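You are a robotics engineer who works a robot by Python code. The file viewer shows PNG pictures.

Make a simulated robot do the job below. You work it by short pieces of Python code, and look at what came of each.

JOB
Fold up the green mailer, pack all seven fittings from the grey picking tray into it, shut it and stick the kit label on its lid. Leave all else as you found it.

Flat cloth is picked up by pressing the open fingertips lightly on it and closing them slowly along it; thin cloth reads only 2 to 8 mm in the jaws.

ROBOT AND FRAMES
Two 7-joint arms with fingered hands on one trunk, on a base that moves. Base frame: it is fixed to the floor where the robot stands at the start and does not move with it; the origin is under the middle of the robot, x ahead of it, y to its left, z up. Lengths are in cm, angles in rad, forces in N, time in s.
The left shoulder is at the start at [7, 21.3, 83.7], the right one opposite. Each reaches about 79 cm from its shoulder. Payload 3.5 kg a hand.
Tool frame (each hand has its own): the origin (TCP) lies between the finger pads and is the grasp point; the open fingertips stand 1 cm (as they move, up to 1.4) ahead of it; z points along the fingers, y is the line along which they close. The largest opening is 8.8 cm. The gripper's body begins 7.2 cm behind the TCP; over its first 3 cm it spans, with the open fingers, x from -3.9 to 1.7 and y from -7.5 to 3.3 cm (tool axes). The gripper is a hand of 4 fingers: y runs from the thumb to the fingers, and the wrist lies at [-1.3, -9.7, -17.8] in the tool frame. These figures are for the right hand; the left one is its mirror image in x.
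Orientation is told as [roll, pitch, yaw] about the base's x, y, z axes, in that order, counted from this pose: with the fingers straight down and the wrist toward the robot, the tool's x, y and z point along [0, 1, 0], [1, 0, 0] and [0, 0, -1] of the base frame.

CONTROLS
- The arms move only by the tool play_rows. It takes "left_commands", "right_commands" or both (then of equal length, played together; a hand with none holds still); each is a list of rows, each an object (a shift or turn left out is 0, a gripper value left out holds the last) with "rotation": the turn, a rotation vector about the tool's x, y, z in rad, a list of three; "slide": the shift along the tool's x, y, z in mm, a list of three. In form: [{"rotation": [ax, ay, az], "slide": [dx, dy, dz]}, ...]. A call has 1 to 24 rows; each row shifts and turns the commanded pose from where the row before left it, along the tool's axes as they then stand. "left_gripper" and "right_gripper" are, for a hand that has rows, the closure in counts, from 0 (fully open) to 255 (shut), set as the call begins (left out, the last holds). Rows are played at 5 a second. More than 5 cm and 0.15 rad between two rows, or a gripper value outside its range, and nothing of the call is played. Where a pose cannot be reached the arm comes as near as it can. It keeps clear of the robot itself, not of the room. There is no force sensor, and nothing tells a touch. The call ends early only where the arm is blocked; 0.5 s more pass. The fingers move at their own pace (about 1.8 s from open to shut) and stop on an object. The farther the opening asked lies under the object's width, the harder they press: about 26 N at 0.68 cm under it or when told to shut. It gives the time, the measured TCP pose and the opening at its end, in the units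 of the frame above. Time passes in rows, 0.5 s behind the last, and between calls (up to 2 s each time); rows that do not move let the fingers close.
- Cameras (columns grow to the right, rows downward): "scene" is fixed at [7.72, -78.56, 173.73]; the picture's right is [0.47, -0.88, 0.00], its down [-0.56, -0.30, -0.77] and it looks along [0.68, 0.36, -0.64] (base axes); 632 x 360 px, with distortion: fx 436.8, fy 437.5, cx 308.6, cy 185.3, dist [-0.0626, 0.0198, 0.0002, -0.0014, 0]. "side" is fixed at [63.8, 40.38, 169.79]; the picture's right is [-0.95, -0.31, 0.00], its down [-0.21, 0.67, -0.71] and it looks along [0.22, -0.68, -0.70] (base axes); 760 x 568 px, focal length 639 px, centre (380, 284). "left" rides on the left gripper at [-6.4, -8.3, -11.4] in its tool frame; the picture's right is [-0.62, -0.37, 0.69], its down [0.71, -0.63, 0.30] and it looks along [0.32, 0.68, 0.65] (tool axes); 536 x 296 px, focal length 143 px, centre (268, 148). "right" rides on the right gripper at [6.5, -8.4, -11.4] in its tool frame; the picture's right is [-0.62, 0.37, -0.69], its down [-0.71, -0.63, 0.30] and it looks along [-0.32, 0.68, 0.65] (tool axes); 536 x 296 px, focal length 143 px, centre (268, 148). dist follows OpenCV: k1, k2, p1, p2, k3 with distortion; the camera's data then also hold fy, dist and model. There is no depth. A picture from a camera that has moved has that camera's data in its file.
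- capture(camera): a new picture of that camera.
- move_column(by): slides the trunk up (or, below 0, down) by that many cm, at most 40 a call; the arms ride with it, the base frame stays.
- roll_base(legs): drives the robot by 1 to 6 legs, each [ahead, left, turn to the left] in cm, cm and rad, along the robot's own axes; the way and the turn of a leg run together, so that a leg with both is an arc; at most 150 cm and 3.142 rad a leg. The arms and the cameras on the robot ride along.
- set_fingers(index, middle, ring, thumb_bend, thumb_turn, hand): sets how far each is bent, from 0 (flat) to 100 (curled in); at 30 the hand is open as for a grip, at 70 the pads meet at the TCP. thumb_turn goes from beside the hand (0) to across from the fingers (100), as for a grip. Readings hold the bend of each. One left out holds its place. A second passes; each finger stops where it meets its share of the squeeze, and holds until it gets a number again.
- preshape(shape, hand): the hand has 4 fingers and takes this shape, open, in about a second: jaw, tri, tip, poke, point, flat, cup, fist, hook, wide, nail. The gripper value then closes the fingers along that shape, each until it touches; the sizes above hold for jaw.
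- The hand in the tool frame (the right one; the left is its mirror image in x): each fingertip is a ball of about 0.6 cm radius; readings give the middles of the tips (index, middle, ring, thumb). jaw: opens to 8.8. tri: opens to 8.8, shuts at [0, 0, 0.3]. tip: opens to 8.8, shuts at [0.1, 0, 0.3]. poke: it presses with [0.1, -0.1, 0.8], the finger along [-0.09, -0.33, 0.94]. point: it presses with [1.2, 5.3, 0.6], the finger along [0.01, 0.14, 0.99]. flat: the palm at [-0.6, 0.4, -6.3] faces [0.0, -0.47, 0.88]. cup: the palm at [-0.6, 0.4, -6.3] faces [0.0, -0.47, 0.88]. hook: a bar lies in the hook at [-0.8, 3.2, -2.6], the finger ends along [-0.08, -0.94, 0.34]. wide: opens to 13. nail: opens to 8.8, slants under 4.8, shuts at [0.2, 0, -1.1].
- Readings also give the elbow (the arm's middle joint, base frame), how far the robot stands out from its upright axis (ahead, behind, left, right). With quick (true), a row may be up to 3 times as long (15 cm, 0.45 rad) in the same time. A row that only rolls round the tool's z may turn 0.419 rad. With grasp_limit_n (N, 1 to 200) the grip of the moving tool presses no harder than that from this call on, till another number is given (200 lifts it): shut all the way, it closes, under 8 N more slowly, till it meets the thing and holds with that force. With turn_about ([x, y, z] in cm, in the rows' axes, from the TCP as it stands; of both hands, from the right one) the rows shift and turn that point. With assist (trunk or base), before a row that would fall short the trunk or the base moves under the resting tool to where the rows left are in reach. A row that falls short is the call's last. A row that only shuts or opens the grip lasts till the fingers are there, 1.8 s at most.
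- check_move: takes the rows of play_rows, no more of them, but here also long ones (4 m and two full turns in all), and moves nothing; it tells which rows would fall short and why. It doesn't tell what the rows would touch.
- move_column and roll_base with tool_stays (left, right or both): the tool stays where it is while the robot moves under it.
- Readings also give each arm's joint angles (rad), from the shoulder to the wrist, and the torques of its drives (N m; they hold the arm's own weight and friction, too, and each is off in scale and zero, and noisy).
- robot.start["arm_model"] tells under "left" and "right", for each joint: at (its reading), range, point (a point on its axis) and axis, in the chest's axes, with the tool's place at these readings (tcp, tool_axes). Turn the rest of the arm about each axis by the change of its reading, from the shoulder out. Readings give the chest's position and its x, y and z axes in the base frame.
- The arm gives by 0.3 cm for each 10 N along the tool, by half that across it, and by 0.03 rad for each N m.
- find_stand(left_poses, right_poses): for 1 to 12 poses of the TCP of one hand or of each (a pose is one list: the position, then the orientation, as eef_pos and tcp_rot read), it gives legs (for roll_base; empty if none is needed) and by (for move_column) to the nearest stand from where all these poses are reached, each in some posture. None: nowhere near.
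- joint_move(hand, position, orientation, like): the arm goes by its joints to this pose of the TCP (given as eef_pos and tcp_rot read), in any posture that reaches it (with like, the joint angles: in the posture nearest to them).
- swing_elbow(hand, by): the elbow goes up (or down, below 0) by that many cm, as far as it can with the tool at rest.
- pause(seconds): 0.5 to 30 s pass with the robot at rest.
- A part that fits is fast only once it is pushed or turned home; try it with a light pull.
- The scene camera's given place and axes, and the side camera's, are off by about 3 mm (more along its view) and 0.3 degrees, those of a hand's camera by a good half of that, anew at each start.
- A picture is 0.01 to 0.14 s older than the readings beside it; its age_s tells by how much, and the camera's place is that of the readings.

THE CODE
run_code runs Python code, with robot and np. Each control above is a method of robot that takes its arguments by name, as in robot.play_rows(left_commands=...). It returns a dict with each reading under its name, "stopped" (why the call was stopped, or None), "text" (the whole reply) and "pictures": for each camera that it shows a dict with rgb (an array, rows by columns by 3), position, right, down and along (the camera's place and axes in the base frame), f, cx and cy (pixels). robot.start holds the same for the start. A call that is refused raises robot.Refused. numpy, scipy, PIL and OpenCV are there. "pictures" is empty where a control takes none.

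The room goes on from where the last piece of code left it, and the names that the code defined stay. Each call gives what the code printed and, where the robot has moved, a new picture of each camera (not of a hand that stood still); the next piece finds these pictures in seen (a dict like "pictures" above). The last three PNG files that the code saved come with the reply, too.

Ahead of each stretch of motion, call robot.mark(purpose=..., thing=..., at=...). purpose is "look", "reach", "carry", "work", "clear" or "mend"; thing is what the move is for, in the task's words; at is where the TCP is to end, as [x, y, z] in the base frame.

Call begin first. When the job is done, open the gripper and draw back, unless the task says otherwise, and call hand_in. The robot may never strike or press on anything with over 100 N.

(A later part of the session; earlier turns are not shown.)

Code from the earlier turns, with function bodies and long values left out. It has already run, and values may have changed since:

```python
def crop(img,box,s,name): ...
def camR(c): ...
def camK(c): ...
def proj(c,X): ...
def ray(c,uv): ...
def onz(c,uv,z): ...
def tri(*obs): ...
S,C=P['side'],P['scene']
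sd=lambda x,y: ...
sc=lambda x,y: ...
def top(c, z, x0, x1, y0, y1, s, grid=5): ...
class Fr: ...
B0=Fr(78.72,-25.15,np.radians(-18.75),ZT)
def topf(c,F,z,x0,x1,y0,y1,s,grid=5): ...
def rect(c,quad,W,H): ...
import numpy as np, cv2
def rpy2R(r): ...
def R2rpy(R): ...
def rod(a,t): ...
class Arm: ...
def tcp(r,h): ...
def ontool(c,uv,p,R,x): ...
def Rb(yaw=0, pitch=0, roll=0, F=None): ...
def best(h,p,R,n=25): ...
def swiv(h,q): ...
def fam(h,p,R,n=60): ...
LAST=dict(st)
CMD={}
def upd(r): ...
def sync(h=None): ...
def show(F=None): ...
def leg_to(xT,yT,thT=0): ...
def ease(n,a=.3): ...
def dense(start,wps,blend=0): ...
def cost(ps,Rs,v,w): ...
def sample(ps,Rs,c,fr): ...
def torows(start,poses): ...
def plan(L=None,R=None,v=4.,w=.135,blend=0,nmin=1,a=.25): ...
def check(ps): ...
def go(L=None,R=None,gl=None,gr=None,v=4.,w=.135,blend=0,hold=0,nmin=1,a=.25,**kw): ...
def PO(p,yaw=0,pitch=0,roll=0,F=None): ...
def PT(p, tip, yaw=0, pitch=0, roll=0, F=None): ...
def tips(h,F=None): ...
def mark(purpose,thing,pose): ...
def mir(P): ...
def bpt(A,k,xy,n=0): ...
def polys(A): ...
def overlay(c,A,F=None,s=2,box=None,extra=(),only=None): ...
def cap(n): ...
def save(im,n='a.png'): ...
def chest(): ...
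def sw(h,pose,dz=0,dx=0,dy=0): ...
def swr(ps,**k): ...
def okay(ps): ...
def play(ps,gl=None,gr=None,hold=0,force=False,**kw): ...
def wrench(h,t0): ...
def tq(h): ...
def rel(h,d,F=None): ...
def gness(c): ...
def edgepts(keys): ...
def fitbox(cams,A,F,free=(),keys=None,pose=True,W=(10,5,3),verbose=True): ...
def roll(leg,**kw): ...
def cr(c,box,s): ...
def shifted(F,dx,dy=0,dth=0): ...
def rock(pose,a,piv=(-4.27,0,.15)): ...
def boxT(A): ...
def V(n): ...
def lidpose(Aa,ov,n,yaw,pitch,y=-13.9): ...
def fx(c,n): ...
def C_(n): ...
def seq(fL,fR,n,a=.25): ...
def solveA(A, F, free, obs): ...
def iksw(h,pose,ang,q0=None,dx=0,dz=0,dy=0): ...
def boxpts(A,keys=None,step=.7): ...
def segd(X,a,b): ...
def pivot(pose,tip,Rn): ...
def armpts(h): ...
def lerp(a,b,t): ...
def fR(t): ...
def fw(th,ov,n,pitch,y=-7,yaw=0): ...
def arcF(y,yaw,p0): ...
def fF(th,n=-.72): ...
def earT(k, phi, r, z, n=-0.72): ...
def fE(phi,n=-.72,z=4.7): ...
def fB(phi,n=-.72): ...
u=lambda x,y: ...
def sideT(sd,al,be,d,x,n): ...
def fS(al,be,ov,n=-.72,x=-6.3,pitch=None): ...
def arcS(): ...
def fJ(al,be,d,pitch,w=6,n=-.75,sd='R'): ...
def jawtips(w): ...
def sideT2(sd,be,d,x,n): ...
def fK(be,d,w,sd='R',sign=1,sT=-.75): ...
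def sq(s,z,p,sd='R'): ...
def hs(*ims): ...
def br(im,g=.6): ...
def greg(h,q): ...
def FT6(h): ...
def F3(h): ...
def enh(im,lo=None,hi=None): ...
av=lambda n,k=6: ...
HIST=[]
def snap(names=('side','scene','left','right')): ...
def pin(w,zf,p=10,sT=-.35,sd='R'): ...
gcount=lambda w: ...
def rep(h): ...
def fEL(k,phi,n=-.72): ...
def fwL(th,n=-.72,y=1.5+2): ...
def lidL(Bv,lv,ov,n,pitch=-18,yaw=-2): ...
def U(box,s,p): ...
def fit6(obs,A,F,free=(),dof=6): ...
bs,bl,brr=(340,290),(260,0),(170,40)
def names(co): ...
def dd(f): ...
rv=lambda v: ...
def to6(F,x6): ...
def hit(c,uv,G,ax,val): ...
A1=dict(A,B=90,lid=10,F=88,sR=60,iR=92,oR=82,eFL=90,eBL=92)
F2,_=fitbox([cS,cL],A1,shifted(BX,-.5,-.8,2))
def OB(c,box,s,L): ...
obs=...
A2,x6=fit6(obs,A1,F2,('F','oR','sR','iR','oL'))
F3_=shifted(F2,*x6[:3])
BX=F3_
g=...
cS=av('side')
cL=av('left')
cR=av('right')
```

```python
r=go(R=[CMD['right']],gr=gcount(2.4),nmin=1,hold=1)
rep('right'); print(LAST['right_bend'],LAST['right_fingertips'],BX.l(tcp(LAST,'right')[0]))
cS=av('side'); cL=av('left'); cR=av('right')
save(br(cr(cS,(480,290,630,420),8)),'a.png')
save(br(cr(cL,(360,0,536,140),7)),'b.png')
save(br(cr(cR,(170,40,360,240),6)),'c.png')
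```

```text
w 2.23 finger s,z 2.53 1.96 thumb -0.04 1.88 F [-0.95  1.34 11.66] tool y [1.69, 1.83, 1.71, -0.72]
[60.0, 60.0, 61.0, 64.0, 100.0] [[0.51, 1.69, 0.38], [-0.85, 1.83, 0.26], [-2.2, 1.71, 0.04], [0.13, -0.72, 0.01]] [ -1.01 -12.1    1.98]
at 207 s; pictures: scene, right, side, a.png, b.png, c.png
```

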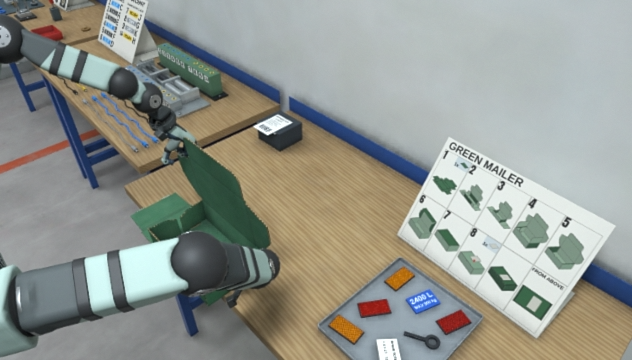

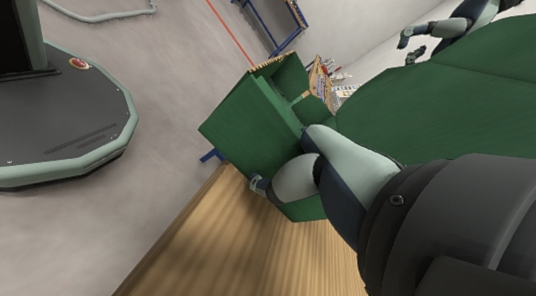

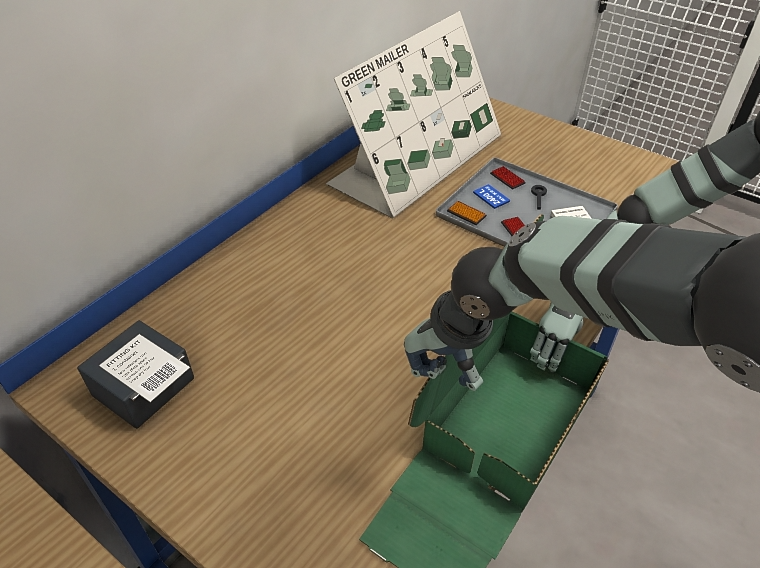

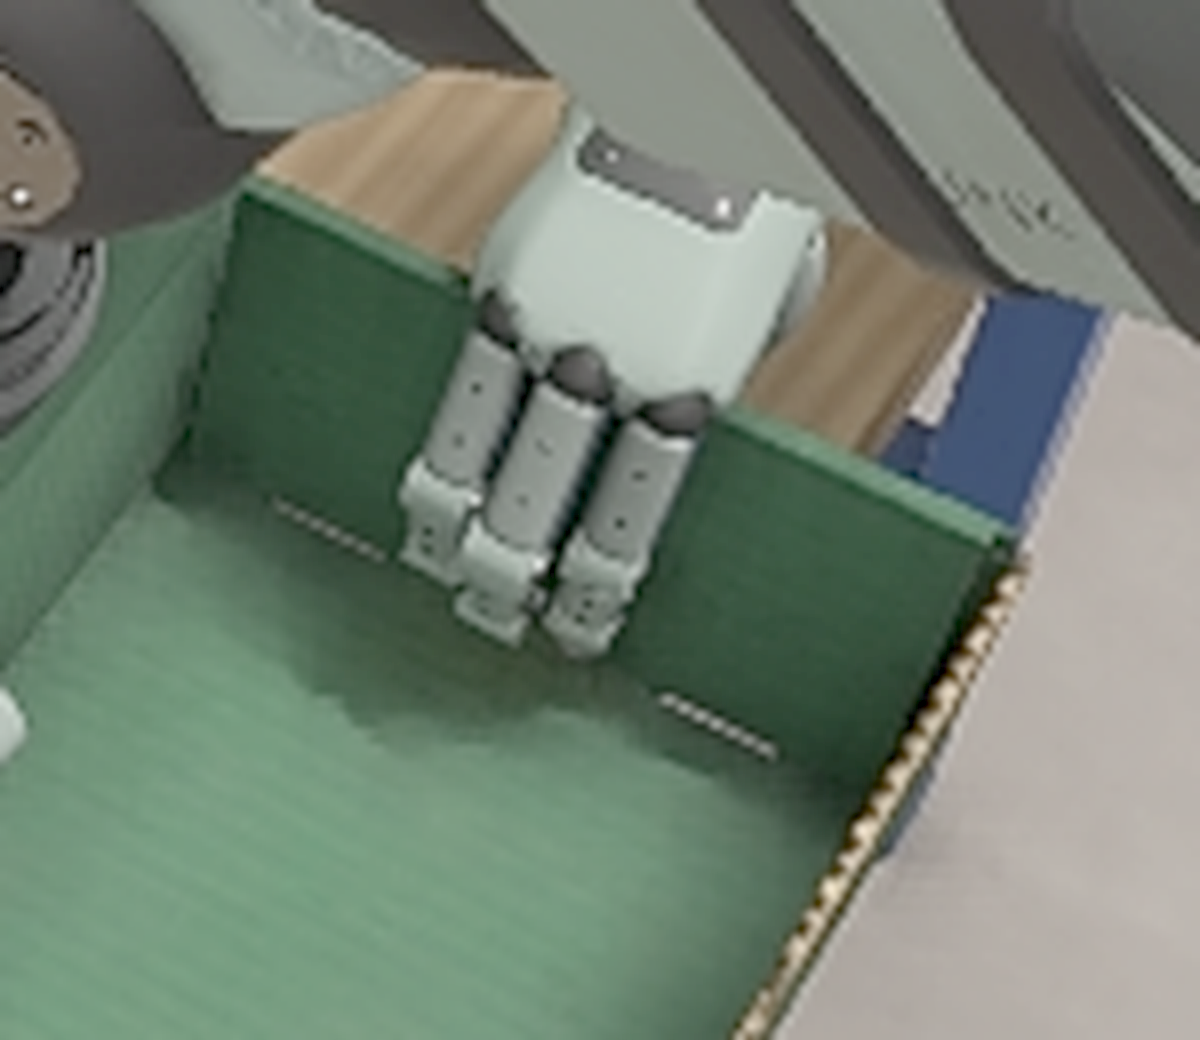

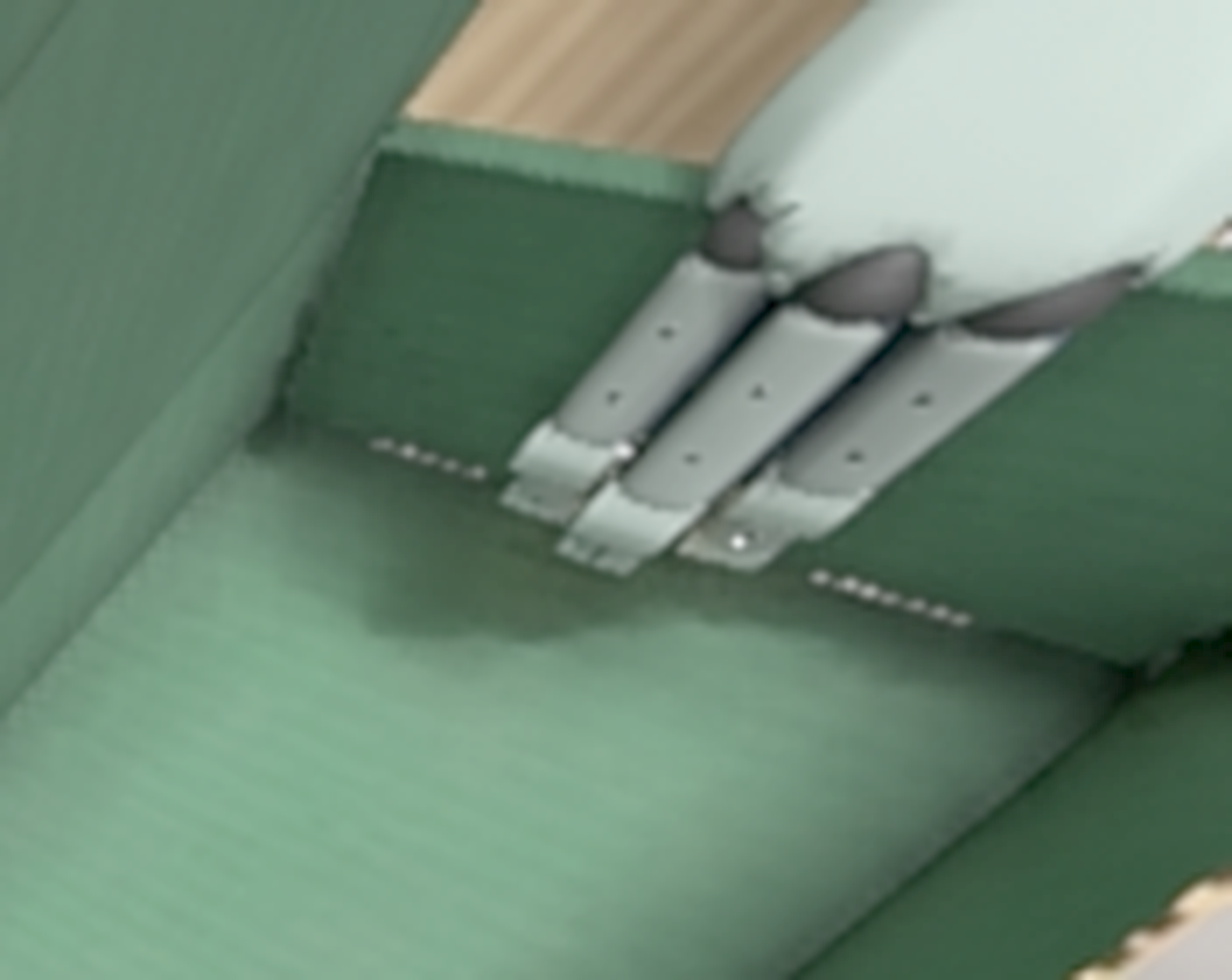

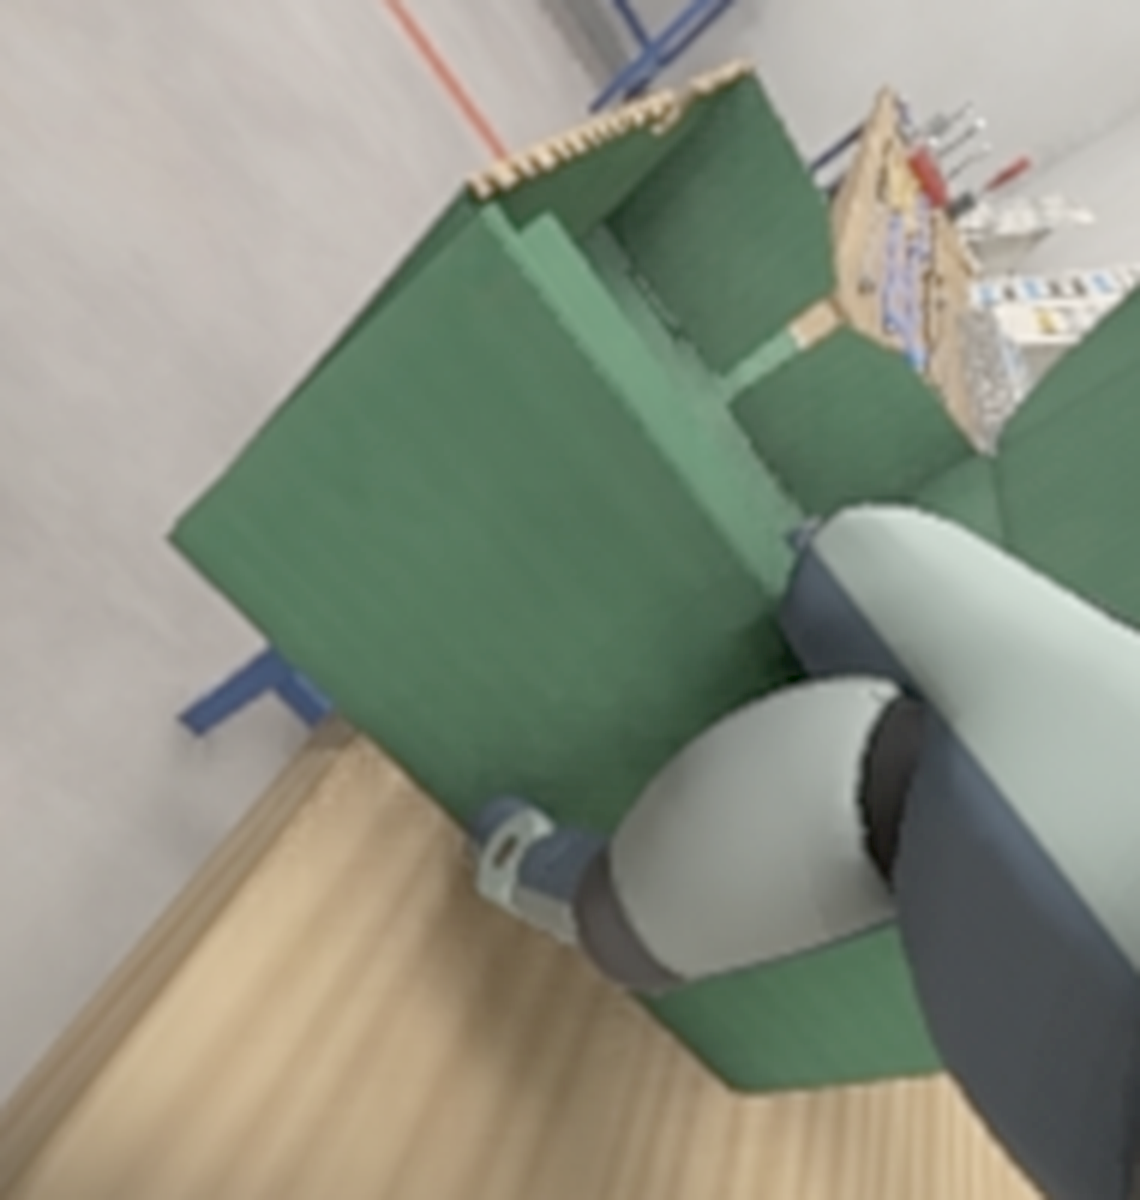

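```python
g=rel('right',(0,.5,3.2))
mark('clear','green mailer: right inner wall',g)
r=go(R=[CMD['right']],gr=gcount(5.5),nmin=2,hold=0)
r=go(R=[g],v=1.2,nmin=3)
rep('right'); print(BX.l(tcp(LAST,'right')[0]))
cS=av('side'); cL=av('left'); cR=av('right')
save(br(cr(cS,(340,290,640,568),4)),'a.png')
save(br(cr(cL,(260,0,536,280),4.5)),'b.png')
save(br(cr(cR,(170,40,360,240),6)),'c.png')
```

```text
w 5.52 finger s,z 4.25 4.38 thumb -2.61 3.68 F [-0.52  0.32  0.14] tool y [3.43, 3.46, 3.39, -3.43]
[ -0.88 -12.01   4.31]
at 210 s; pictures: scene, right, side, a.png, b.png, c.png
```

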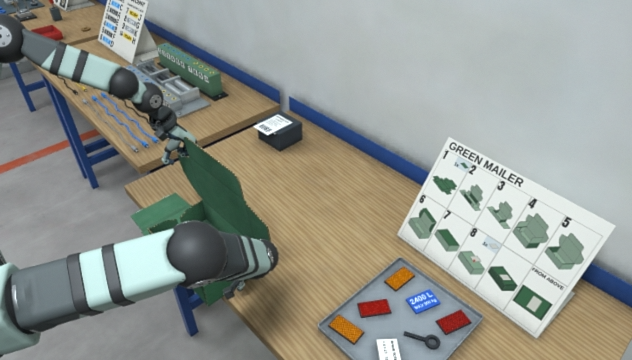

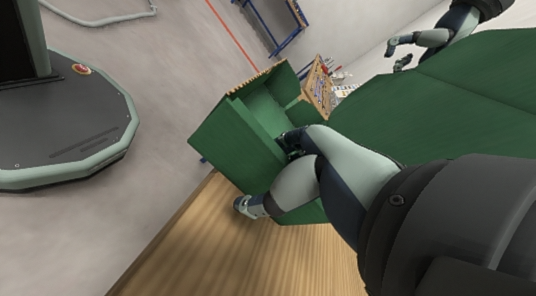

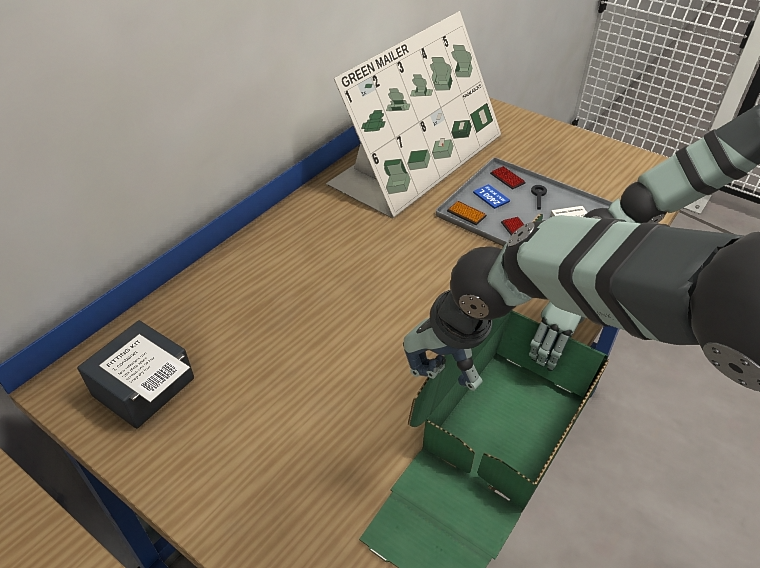

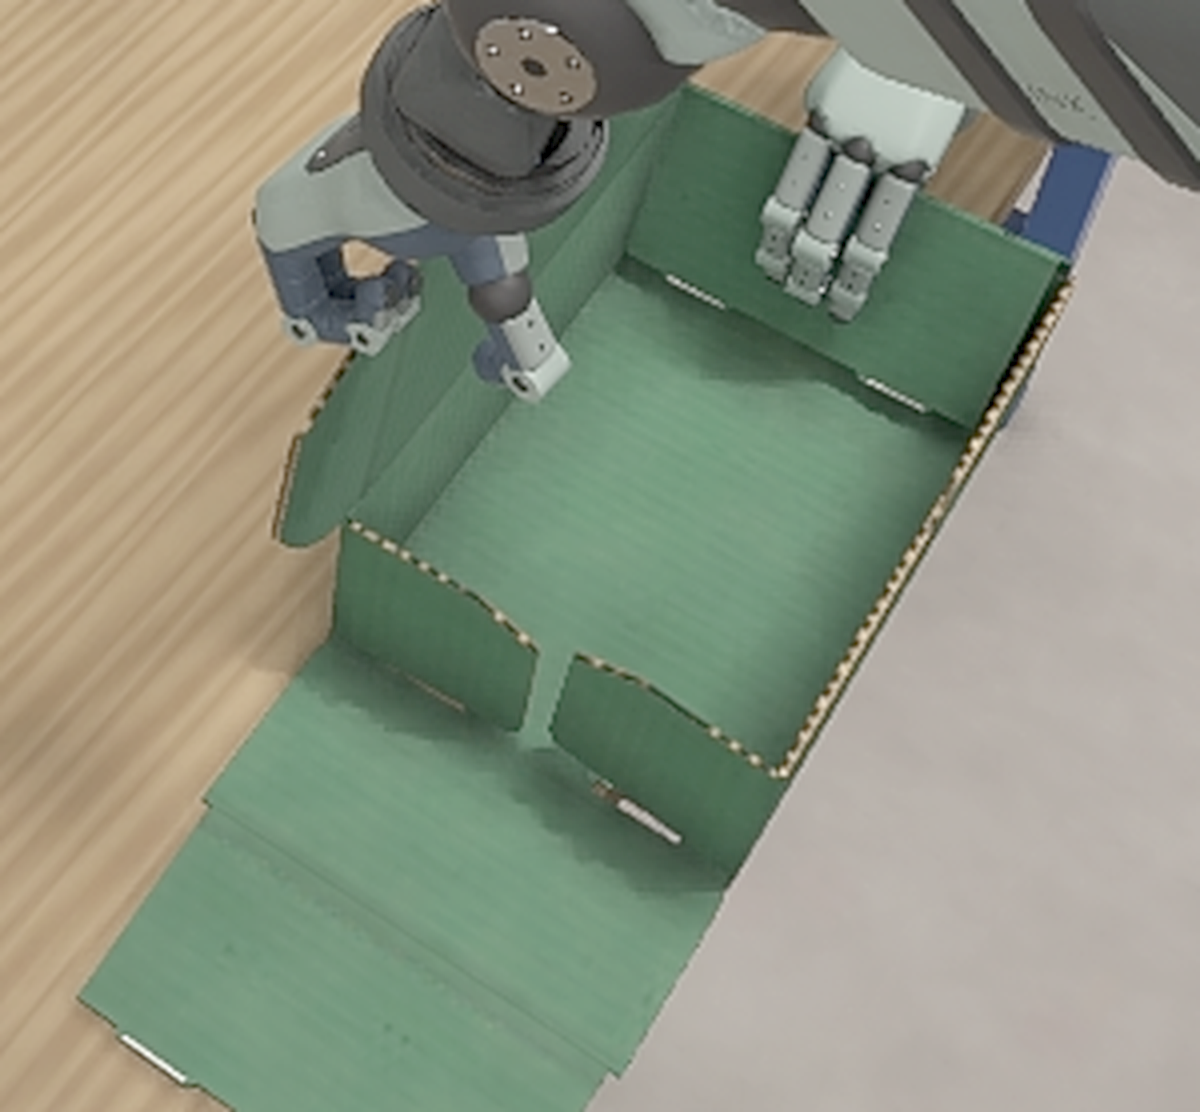

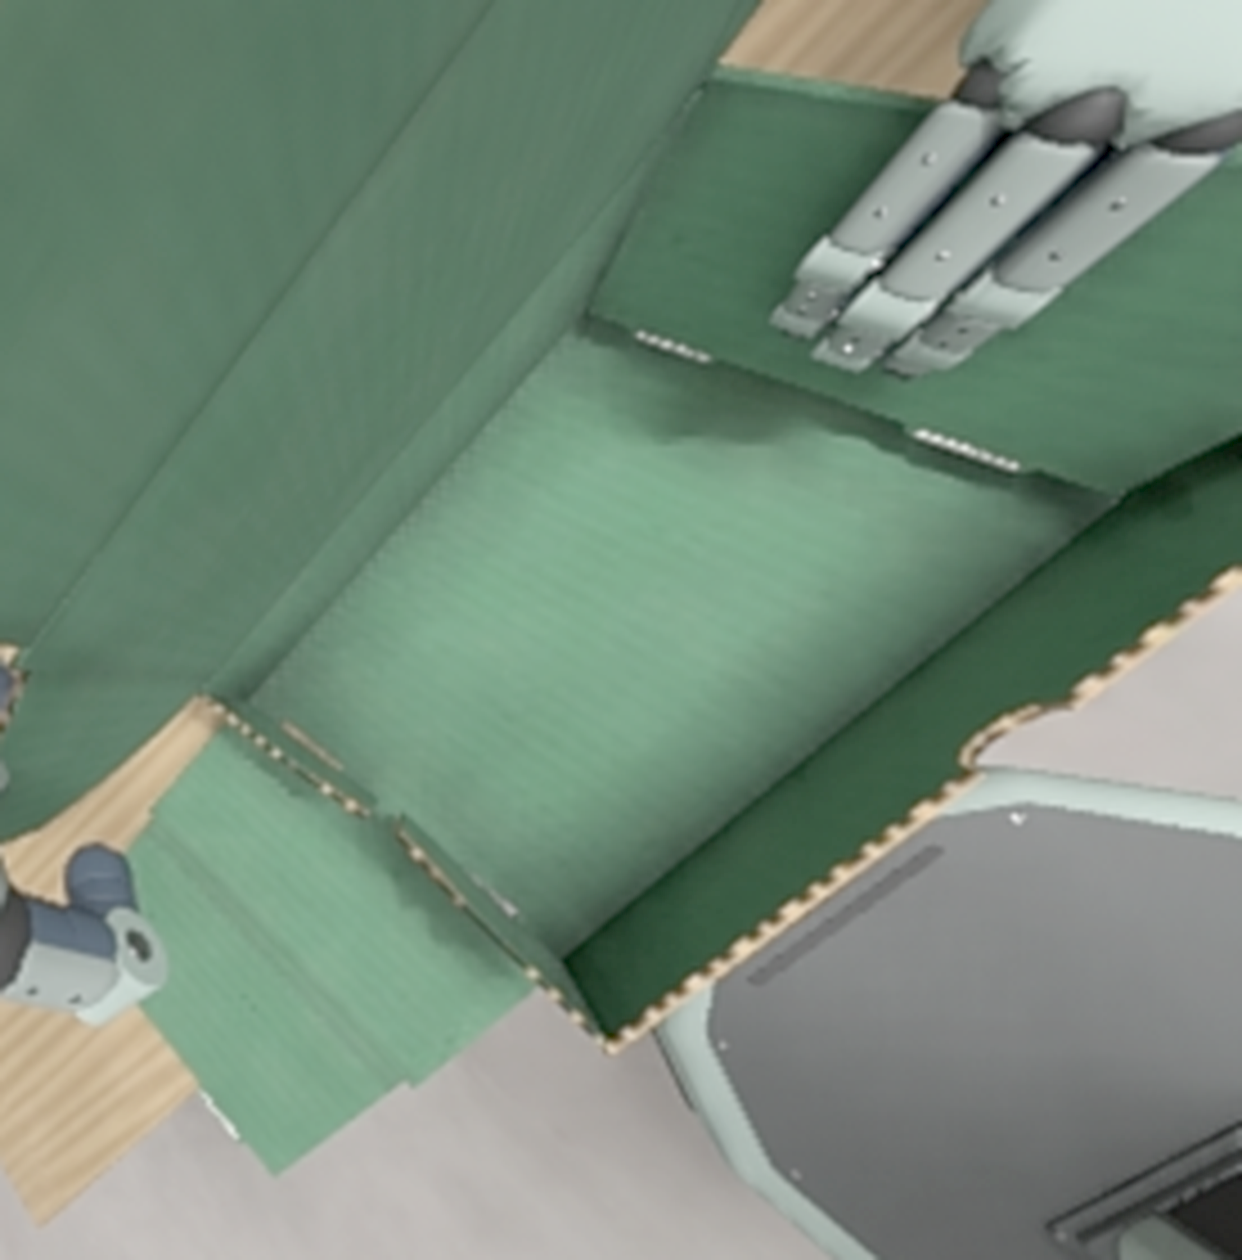

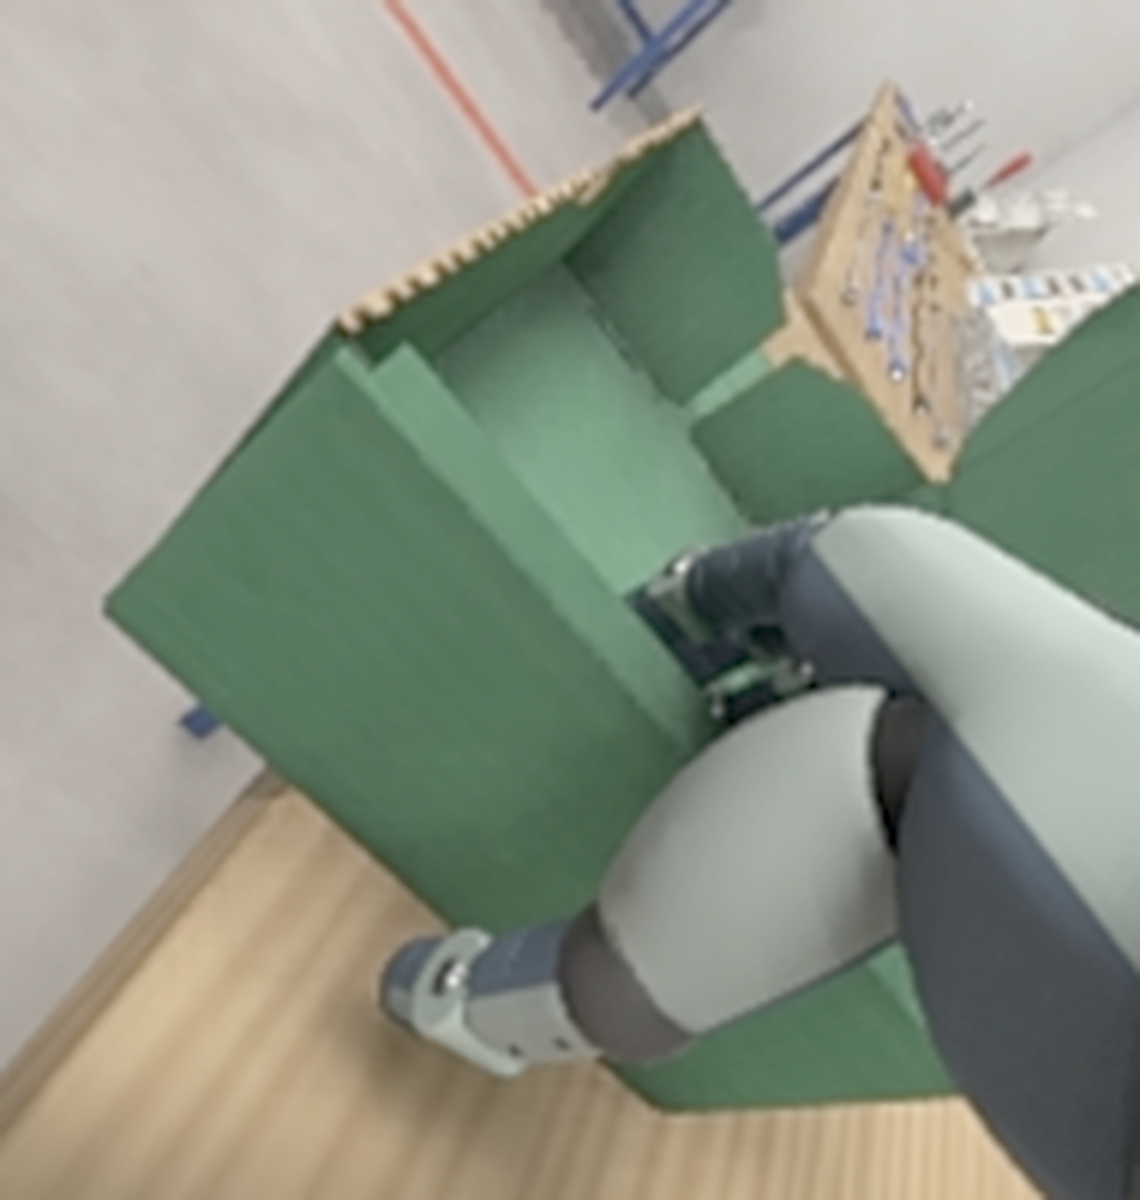

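```python
obs=OB(cS,bs,4,[('F',(-16.03,-12.58),(1070,283)),('F',(-16.03,12.58),(780,775)),('oL',(8.3,20.75),(204,800)),('oL',(-8.3,20.75),(620,1075)),('iL',(7.6,29.03),(78,998)),('base',(-8.2,12.78),(725,890)),('iR',(7.6,-29.03),(624,256)),('iR',(-7.6,-29.03),(968,432)),('iR',(7.9,-21.4),(683,92)),('iR',(-7.9,-21.4),(1055,268))])
obs+=OB(cR,brr,6,[('base',(-8.3,-12.85),(103,605)),('base',(8.3,-12.85),(660,1108)),('F',(-16.03,-12.58),(338,318)),('F',(-16.03,12.58),(697,112)),('oR',(-8.3,-20.75),(340,347)),('iR',(-7.9,-21.4),(407,342))])
obs+=OB(cL,bl,4.5,[('F',(-16.03,12.58),(612,1050)),('oL',(-8.3,20.75),(415,1087)),('iL',(-7.6,29.03),(276,1176)),('oL',(8.3,20.75),(150,812)),('base',(-8.1,12.5),(565,960)),('iR',(7.6,-29.03),(585,315)),('iR',(-7.6,-29.03),(1120,500)),('iR',(7.9,-21.4),(706,85))])
A2,x6=fit6(obs,A1,BX,('F','oR','sR','iR','oL'))
A2,x6=fit6(obs,A1,BX,('F','oR','sR','iR'),dof=3)
F3_=shifted(BX,*x6[:3]); print(B0.l(F3_.w([0,0,0])),np.degrees(F3_.th-B0.th)); print(tips('right',F3_))
for p in[(275,505),(385,560),(660,697),(777,755),(280,485),(390,540),(670,685),(800,750),(265,482),(410,553),(650,675)]:
    print(p,hit(cS,U((480,290),8,p),F3_,2,.29).round(2))
for p in[(405,678),(463,708),(592,785),(678,838)]: print(p,hit(cS,U(bs,4,p),F3_,2,.29).round(2))
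save(br(cr(cS,(360,535,400,568),30)),'a.png')
S0=fx(S,'side'); 
```

```text
dx,dy,dth,dz,ry,rx [-0.1   0.7  -0.08 -0.29 -0.05 -0.25] {'F': np.float64(87.0), 'oR': np.float64(88.7), 'sR': np.float64(68.3), 'iR': np.float64(84.1), 'oL': np.float64(1.6)}
res [ 0.2 -1.  -0.4  0.9 -0.5  0.2 -0.   0.4 -0.3 -0.   0.5 -0.6 -0.5 -0.   0.1  0.1 -0.8 -0.5 -0.4 -0.1 -1.6 -0.3 -1.1 -0.1 -0.4  0.3  0.2 -0.9  0.8 -0.8 -1.
 -0.  -0.4  0.1  0.6  0.   0.5  0.6 -0.  -0.1 -0.9 -0.1  0.1 -0.3 -1.4 -0.8  0.  -1. ]
dx,dy,dth,dz,ry,rx [-0.1   0.69 -0.09] {'F': np.float64(87.3), 'oR': np.float64(88.4), 'sR': np.float64(88.9), 'iR': np.float64(63.6)}
res [ 0.5 -2.3 -0.1 -1.  -0.5 -0.4  0.1 -0.2 -0.3  0.1  0.9 -1.8 -0.5 -0.1  0.1  0.  -0.8 -0.7 -0.3 -0.4 -0.7 -1.2  0.1 -0.1  1.6 -1.   1.6 -2.   2.2 -2.2 -0.9
  0.   0.   0.7  0.6  0.4  0.5  0.5 -0.3 -0.  -0.6  0.4  0.  -0.3 -1.3 -0.8  0.2 -1.2]
[-18.49   0.18   0.  ] 1.0246053651003497
[[ -1.21  -9.25   4.34]
 [  0.16  -9.22   4.38]
 [  1.54  -9.33   4.65]
 [ -0.8  -16.08   3.68]]
(275, 505) [  5.45 -11.64   0.29]
(385, 560) [  2.91 -11.64   0.29]
(660, 697) [ -3.23 -11.66   0.29]
(777, 755) [ -5.76 -11.68   0.29]
(280, 485) [  5.62 -12.19   0.29]
(390, 540) [  3.06 -12.19   0.29]
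(670, 685) [ -3.27 -12.07   0.29]
(800, 750) [ -6.08 -12.07   0.29]
(265, 482) [  5.91 -12.08   0.29]
(410, 553) [  2.57 -12.11   0.29]
(650, 675) [ -2.84 -12.07   0.29]
(405, 678) [ 4.95 12.6   0.29]
(463, 708) [ 2.61 12.41  0.29]
(592, 785) [-2.64 12.35  0.29]
(678, 838) [-6.04 12.37  0.29]
at 210 s; pictures: a.png
```

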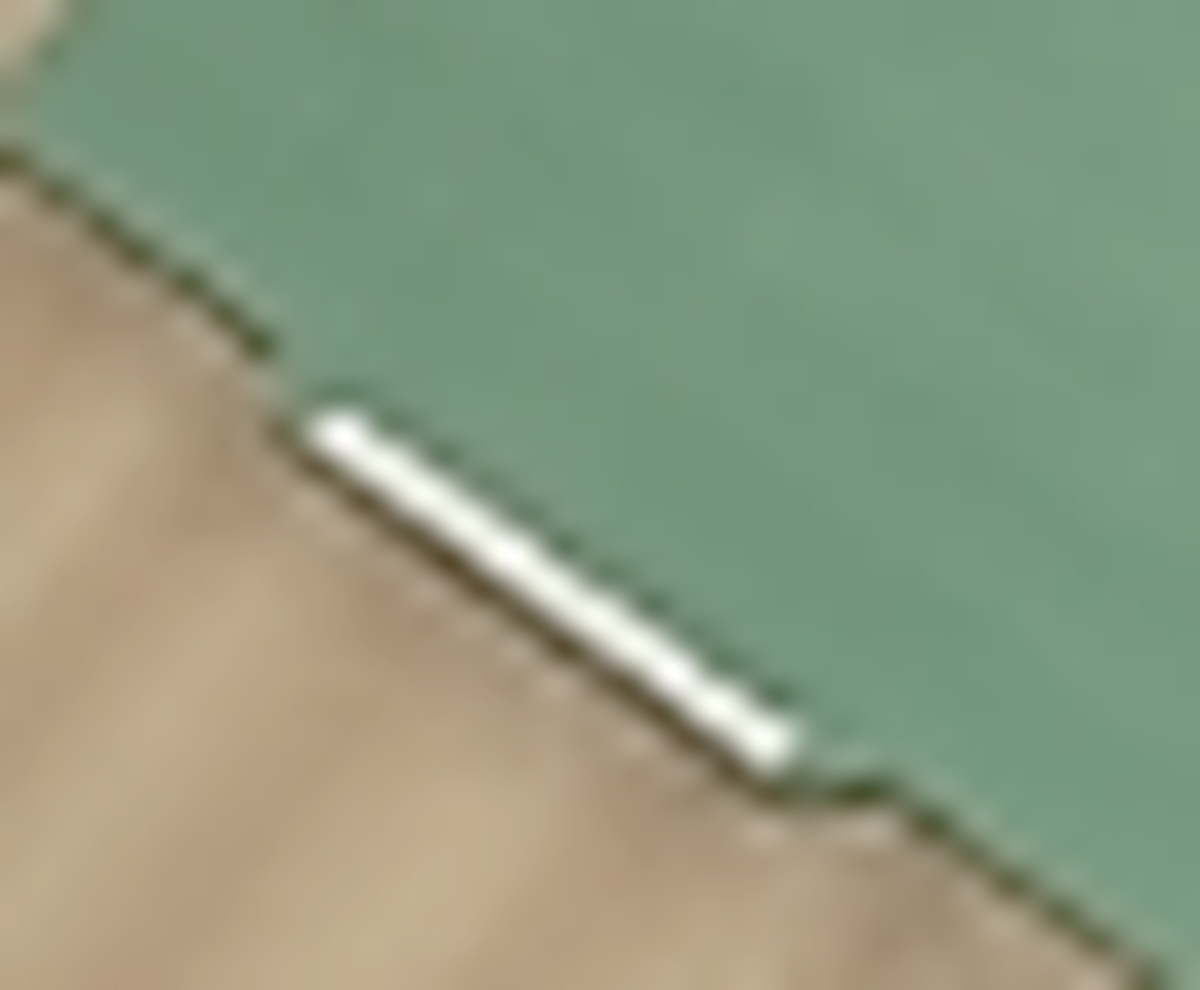

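```python
BX=shifted(F3_,0,.2,0)
g1=sq(.35,2.6,7); g2=sq(.3,1.35,7)
mark('mend','green mailer: right inner wall',g2)
r=go(R=[g1,g2],gr=gcount(1.5),v=.55,nmin=6,hold=0)
def look3(tag=''):
    global cS,cL,cR
    cS=av('side'); cL=av('left'); cR=av('right'); HIST.append(dict(side=cS,left=cL,right=cR,t=LAST['clock']))
def lookR():
    look3(); rep('right'); print(LAST['right_bend'],LAST['right_fingertips'],BX.l(tcp(LAST,'right')[0]))
    save(br(cr(cS,(480,290,630,420),8)),'a.png'); save(br(cr(cL,(360,0,536,140),7)),'b.png')
lookR()
```

```text
w 1.61 finger s,z 1.4 2.02 thumb -0.43 2.04 F [-2.51 -3.53 16.6 ] tool y [1.0, 1.16, 1.14, -0.65]
[69.0, 67.0, 66.0, 64.0, 100.0] [[0.45, 1.0, 0.21], [-0.91, 1.16, 0.07], [-2.3, 1.14, 0.01], [0.14, -0.65, -0.18]] [ -1.03 -12.55   1.94]
at 212 s; pictures: scene, right, side, a.png, b.png
```

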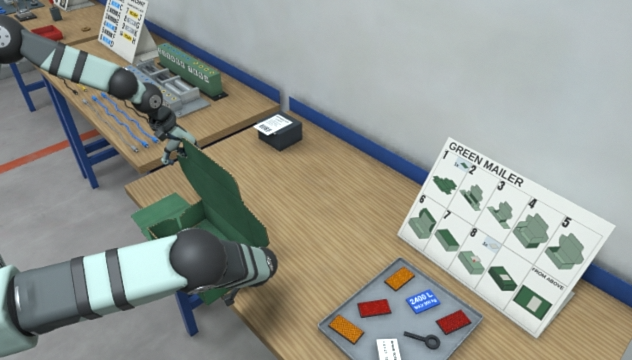

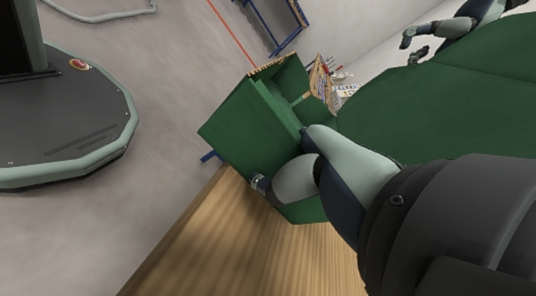

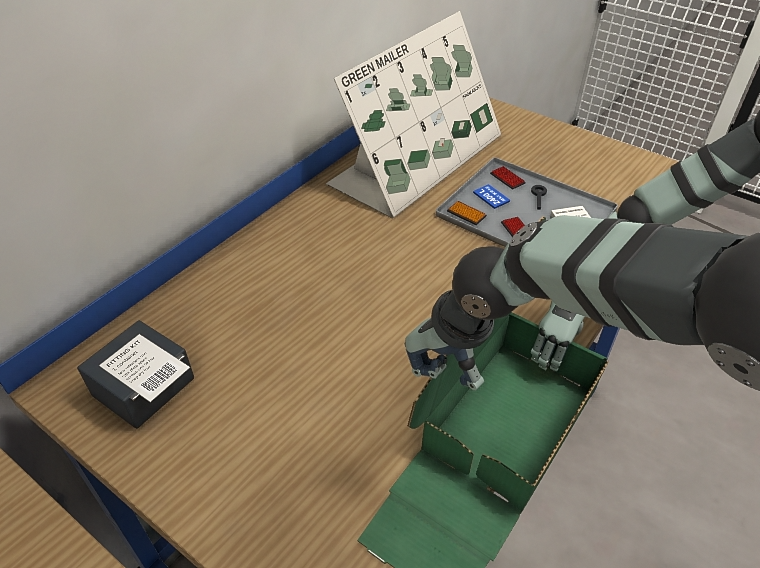

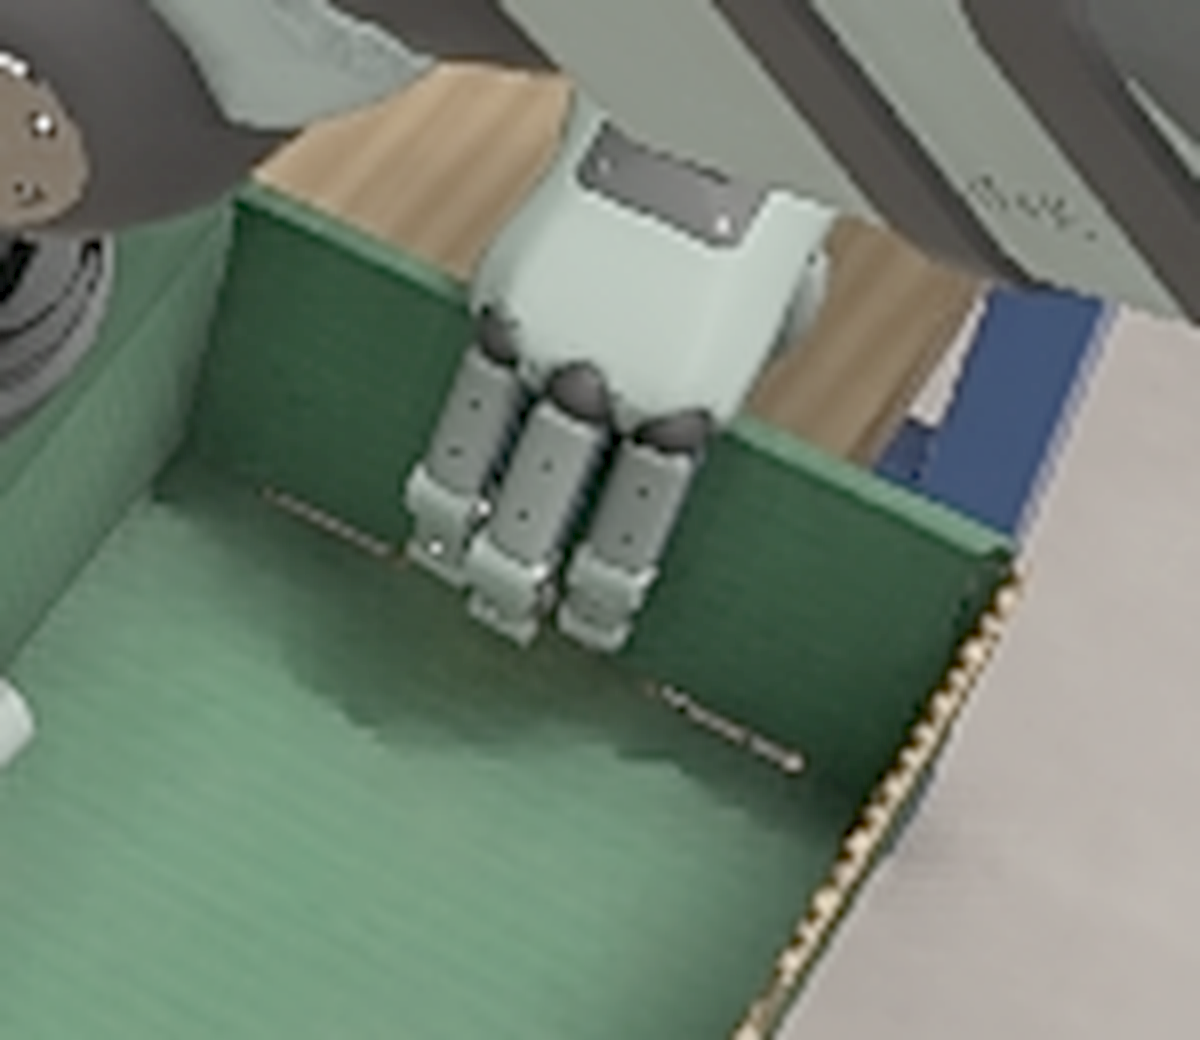

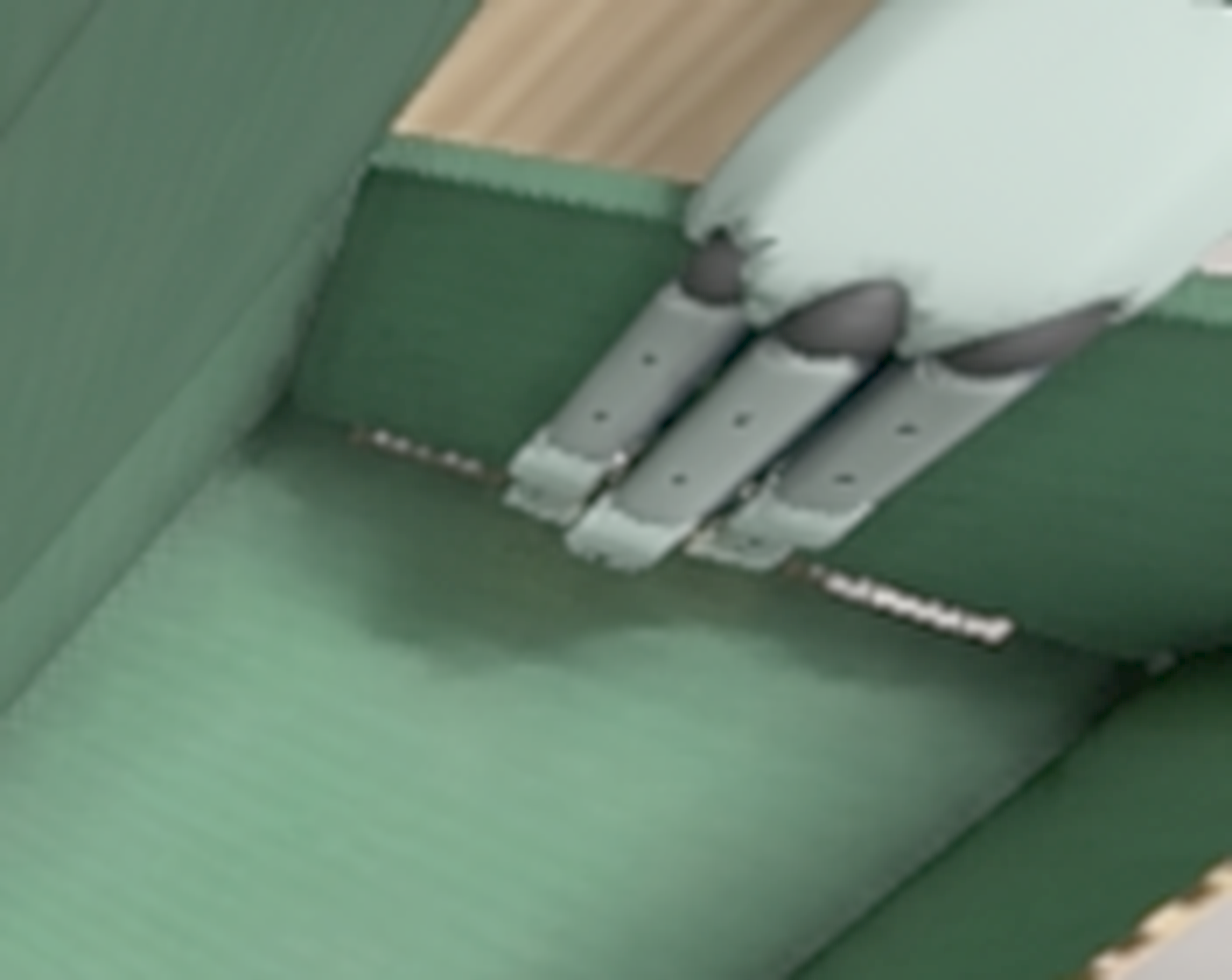

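```python
r=go(R=[CMD['right']],gr=gcount(3.4),nmin=1,hold=1)
lookR()
```

```text
w 3.43 finger s,z 2.83 1.97 thumb -1.92 1.31 F [-0.79  0.25 10.02] tool y [2.32, 2.37, 2.22, -2.42]
[55.0, 55.0, 55.0, 55.0, 100.0] [[0.42, 2.32, 0.31], [-0.93, 2.37, 0.26], [-2.29, 2.22, -0.02], [-0.01, -2.42, 0.32]] [ -0.9  -12.34   1.93]
at 214 s; pictures: scene, right, side, a.png, b.png
```

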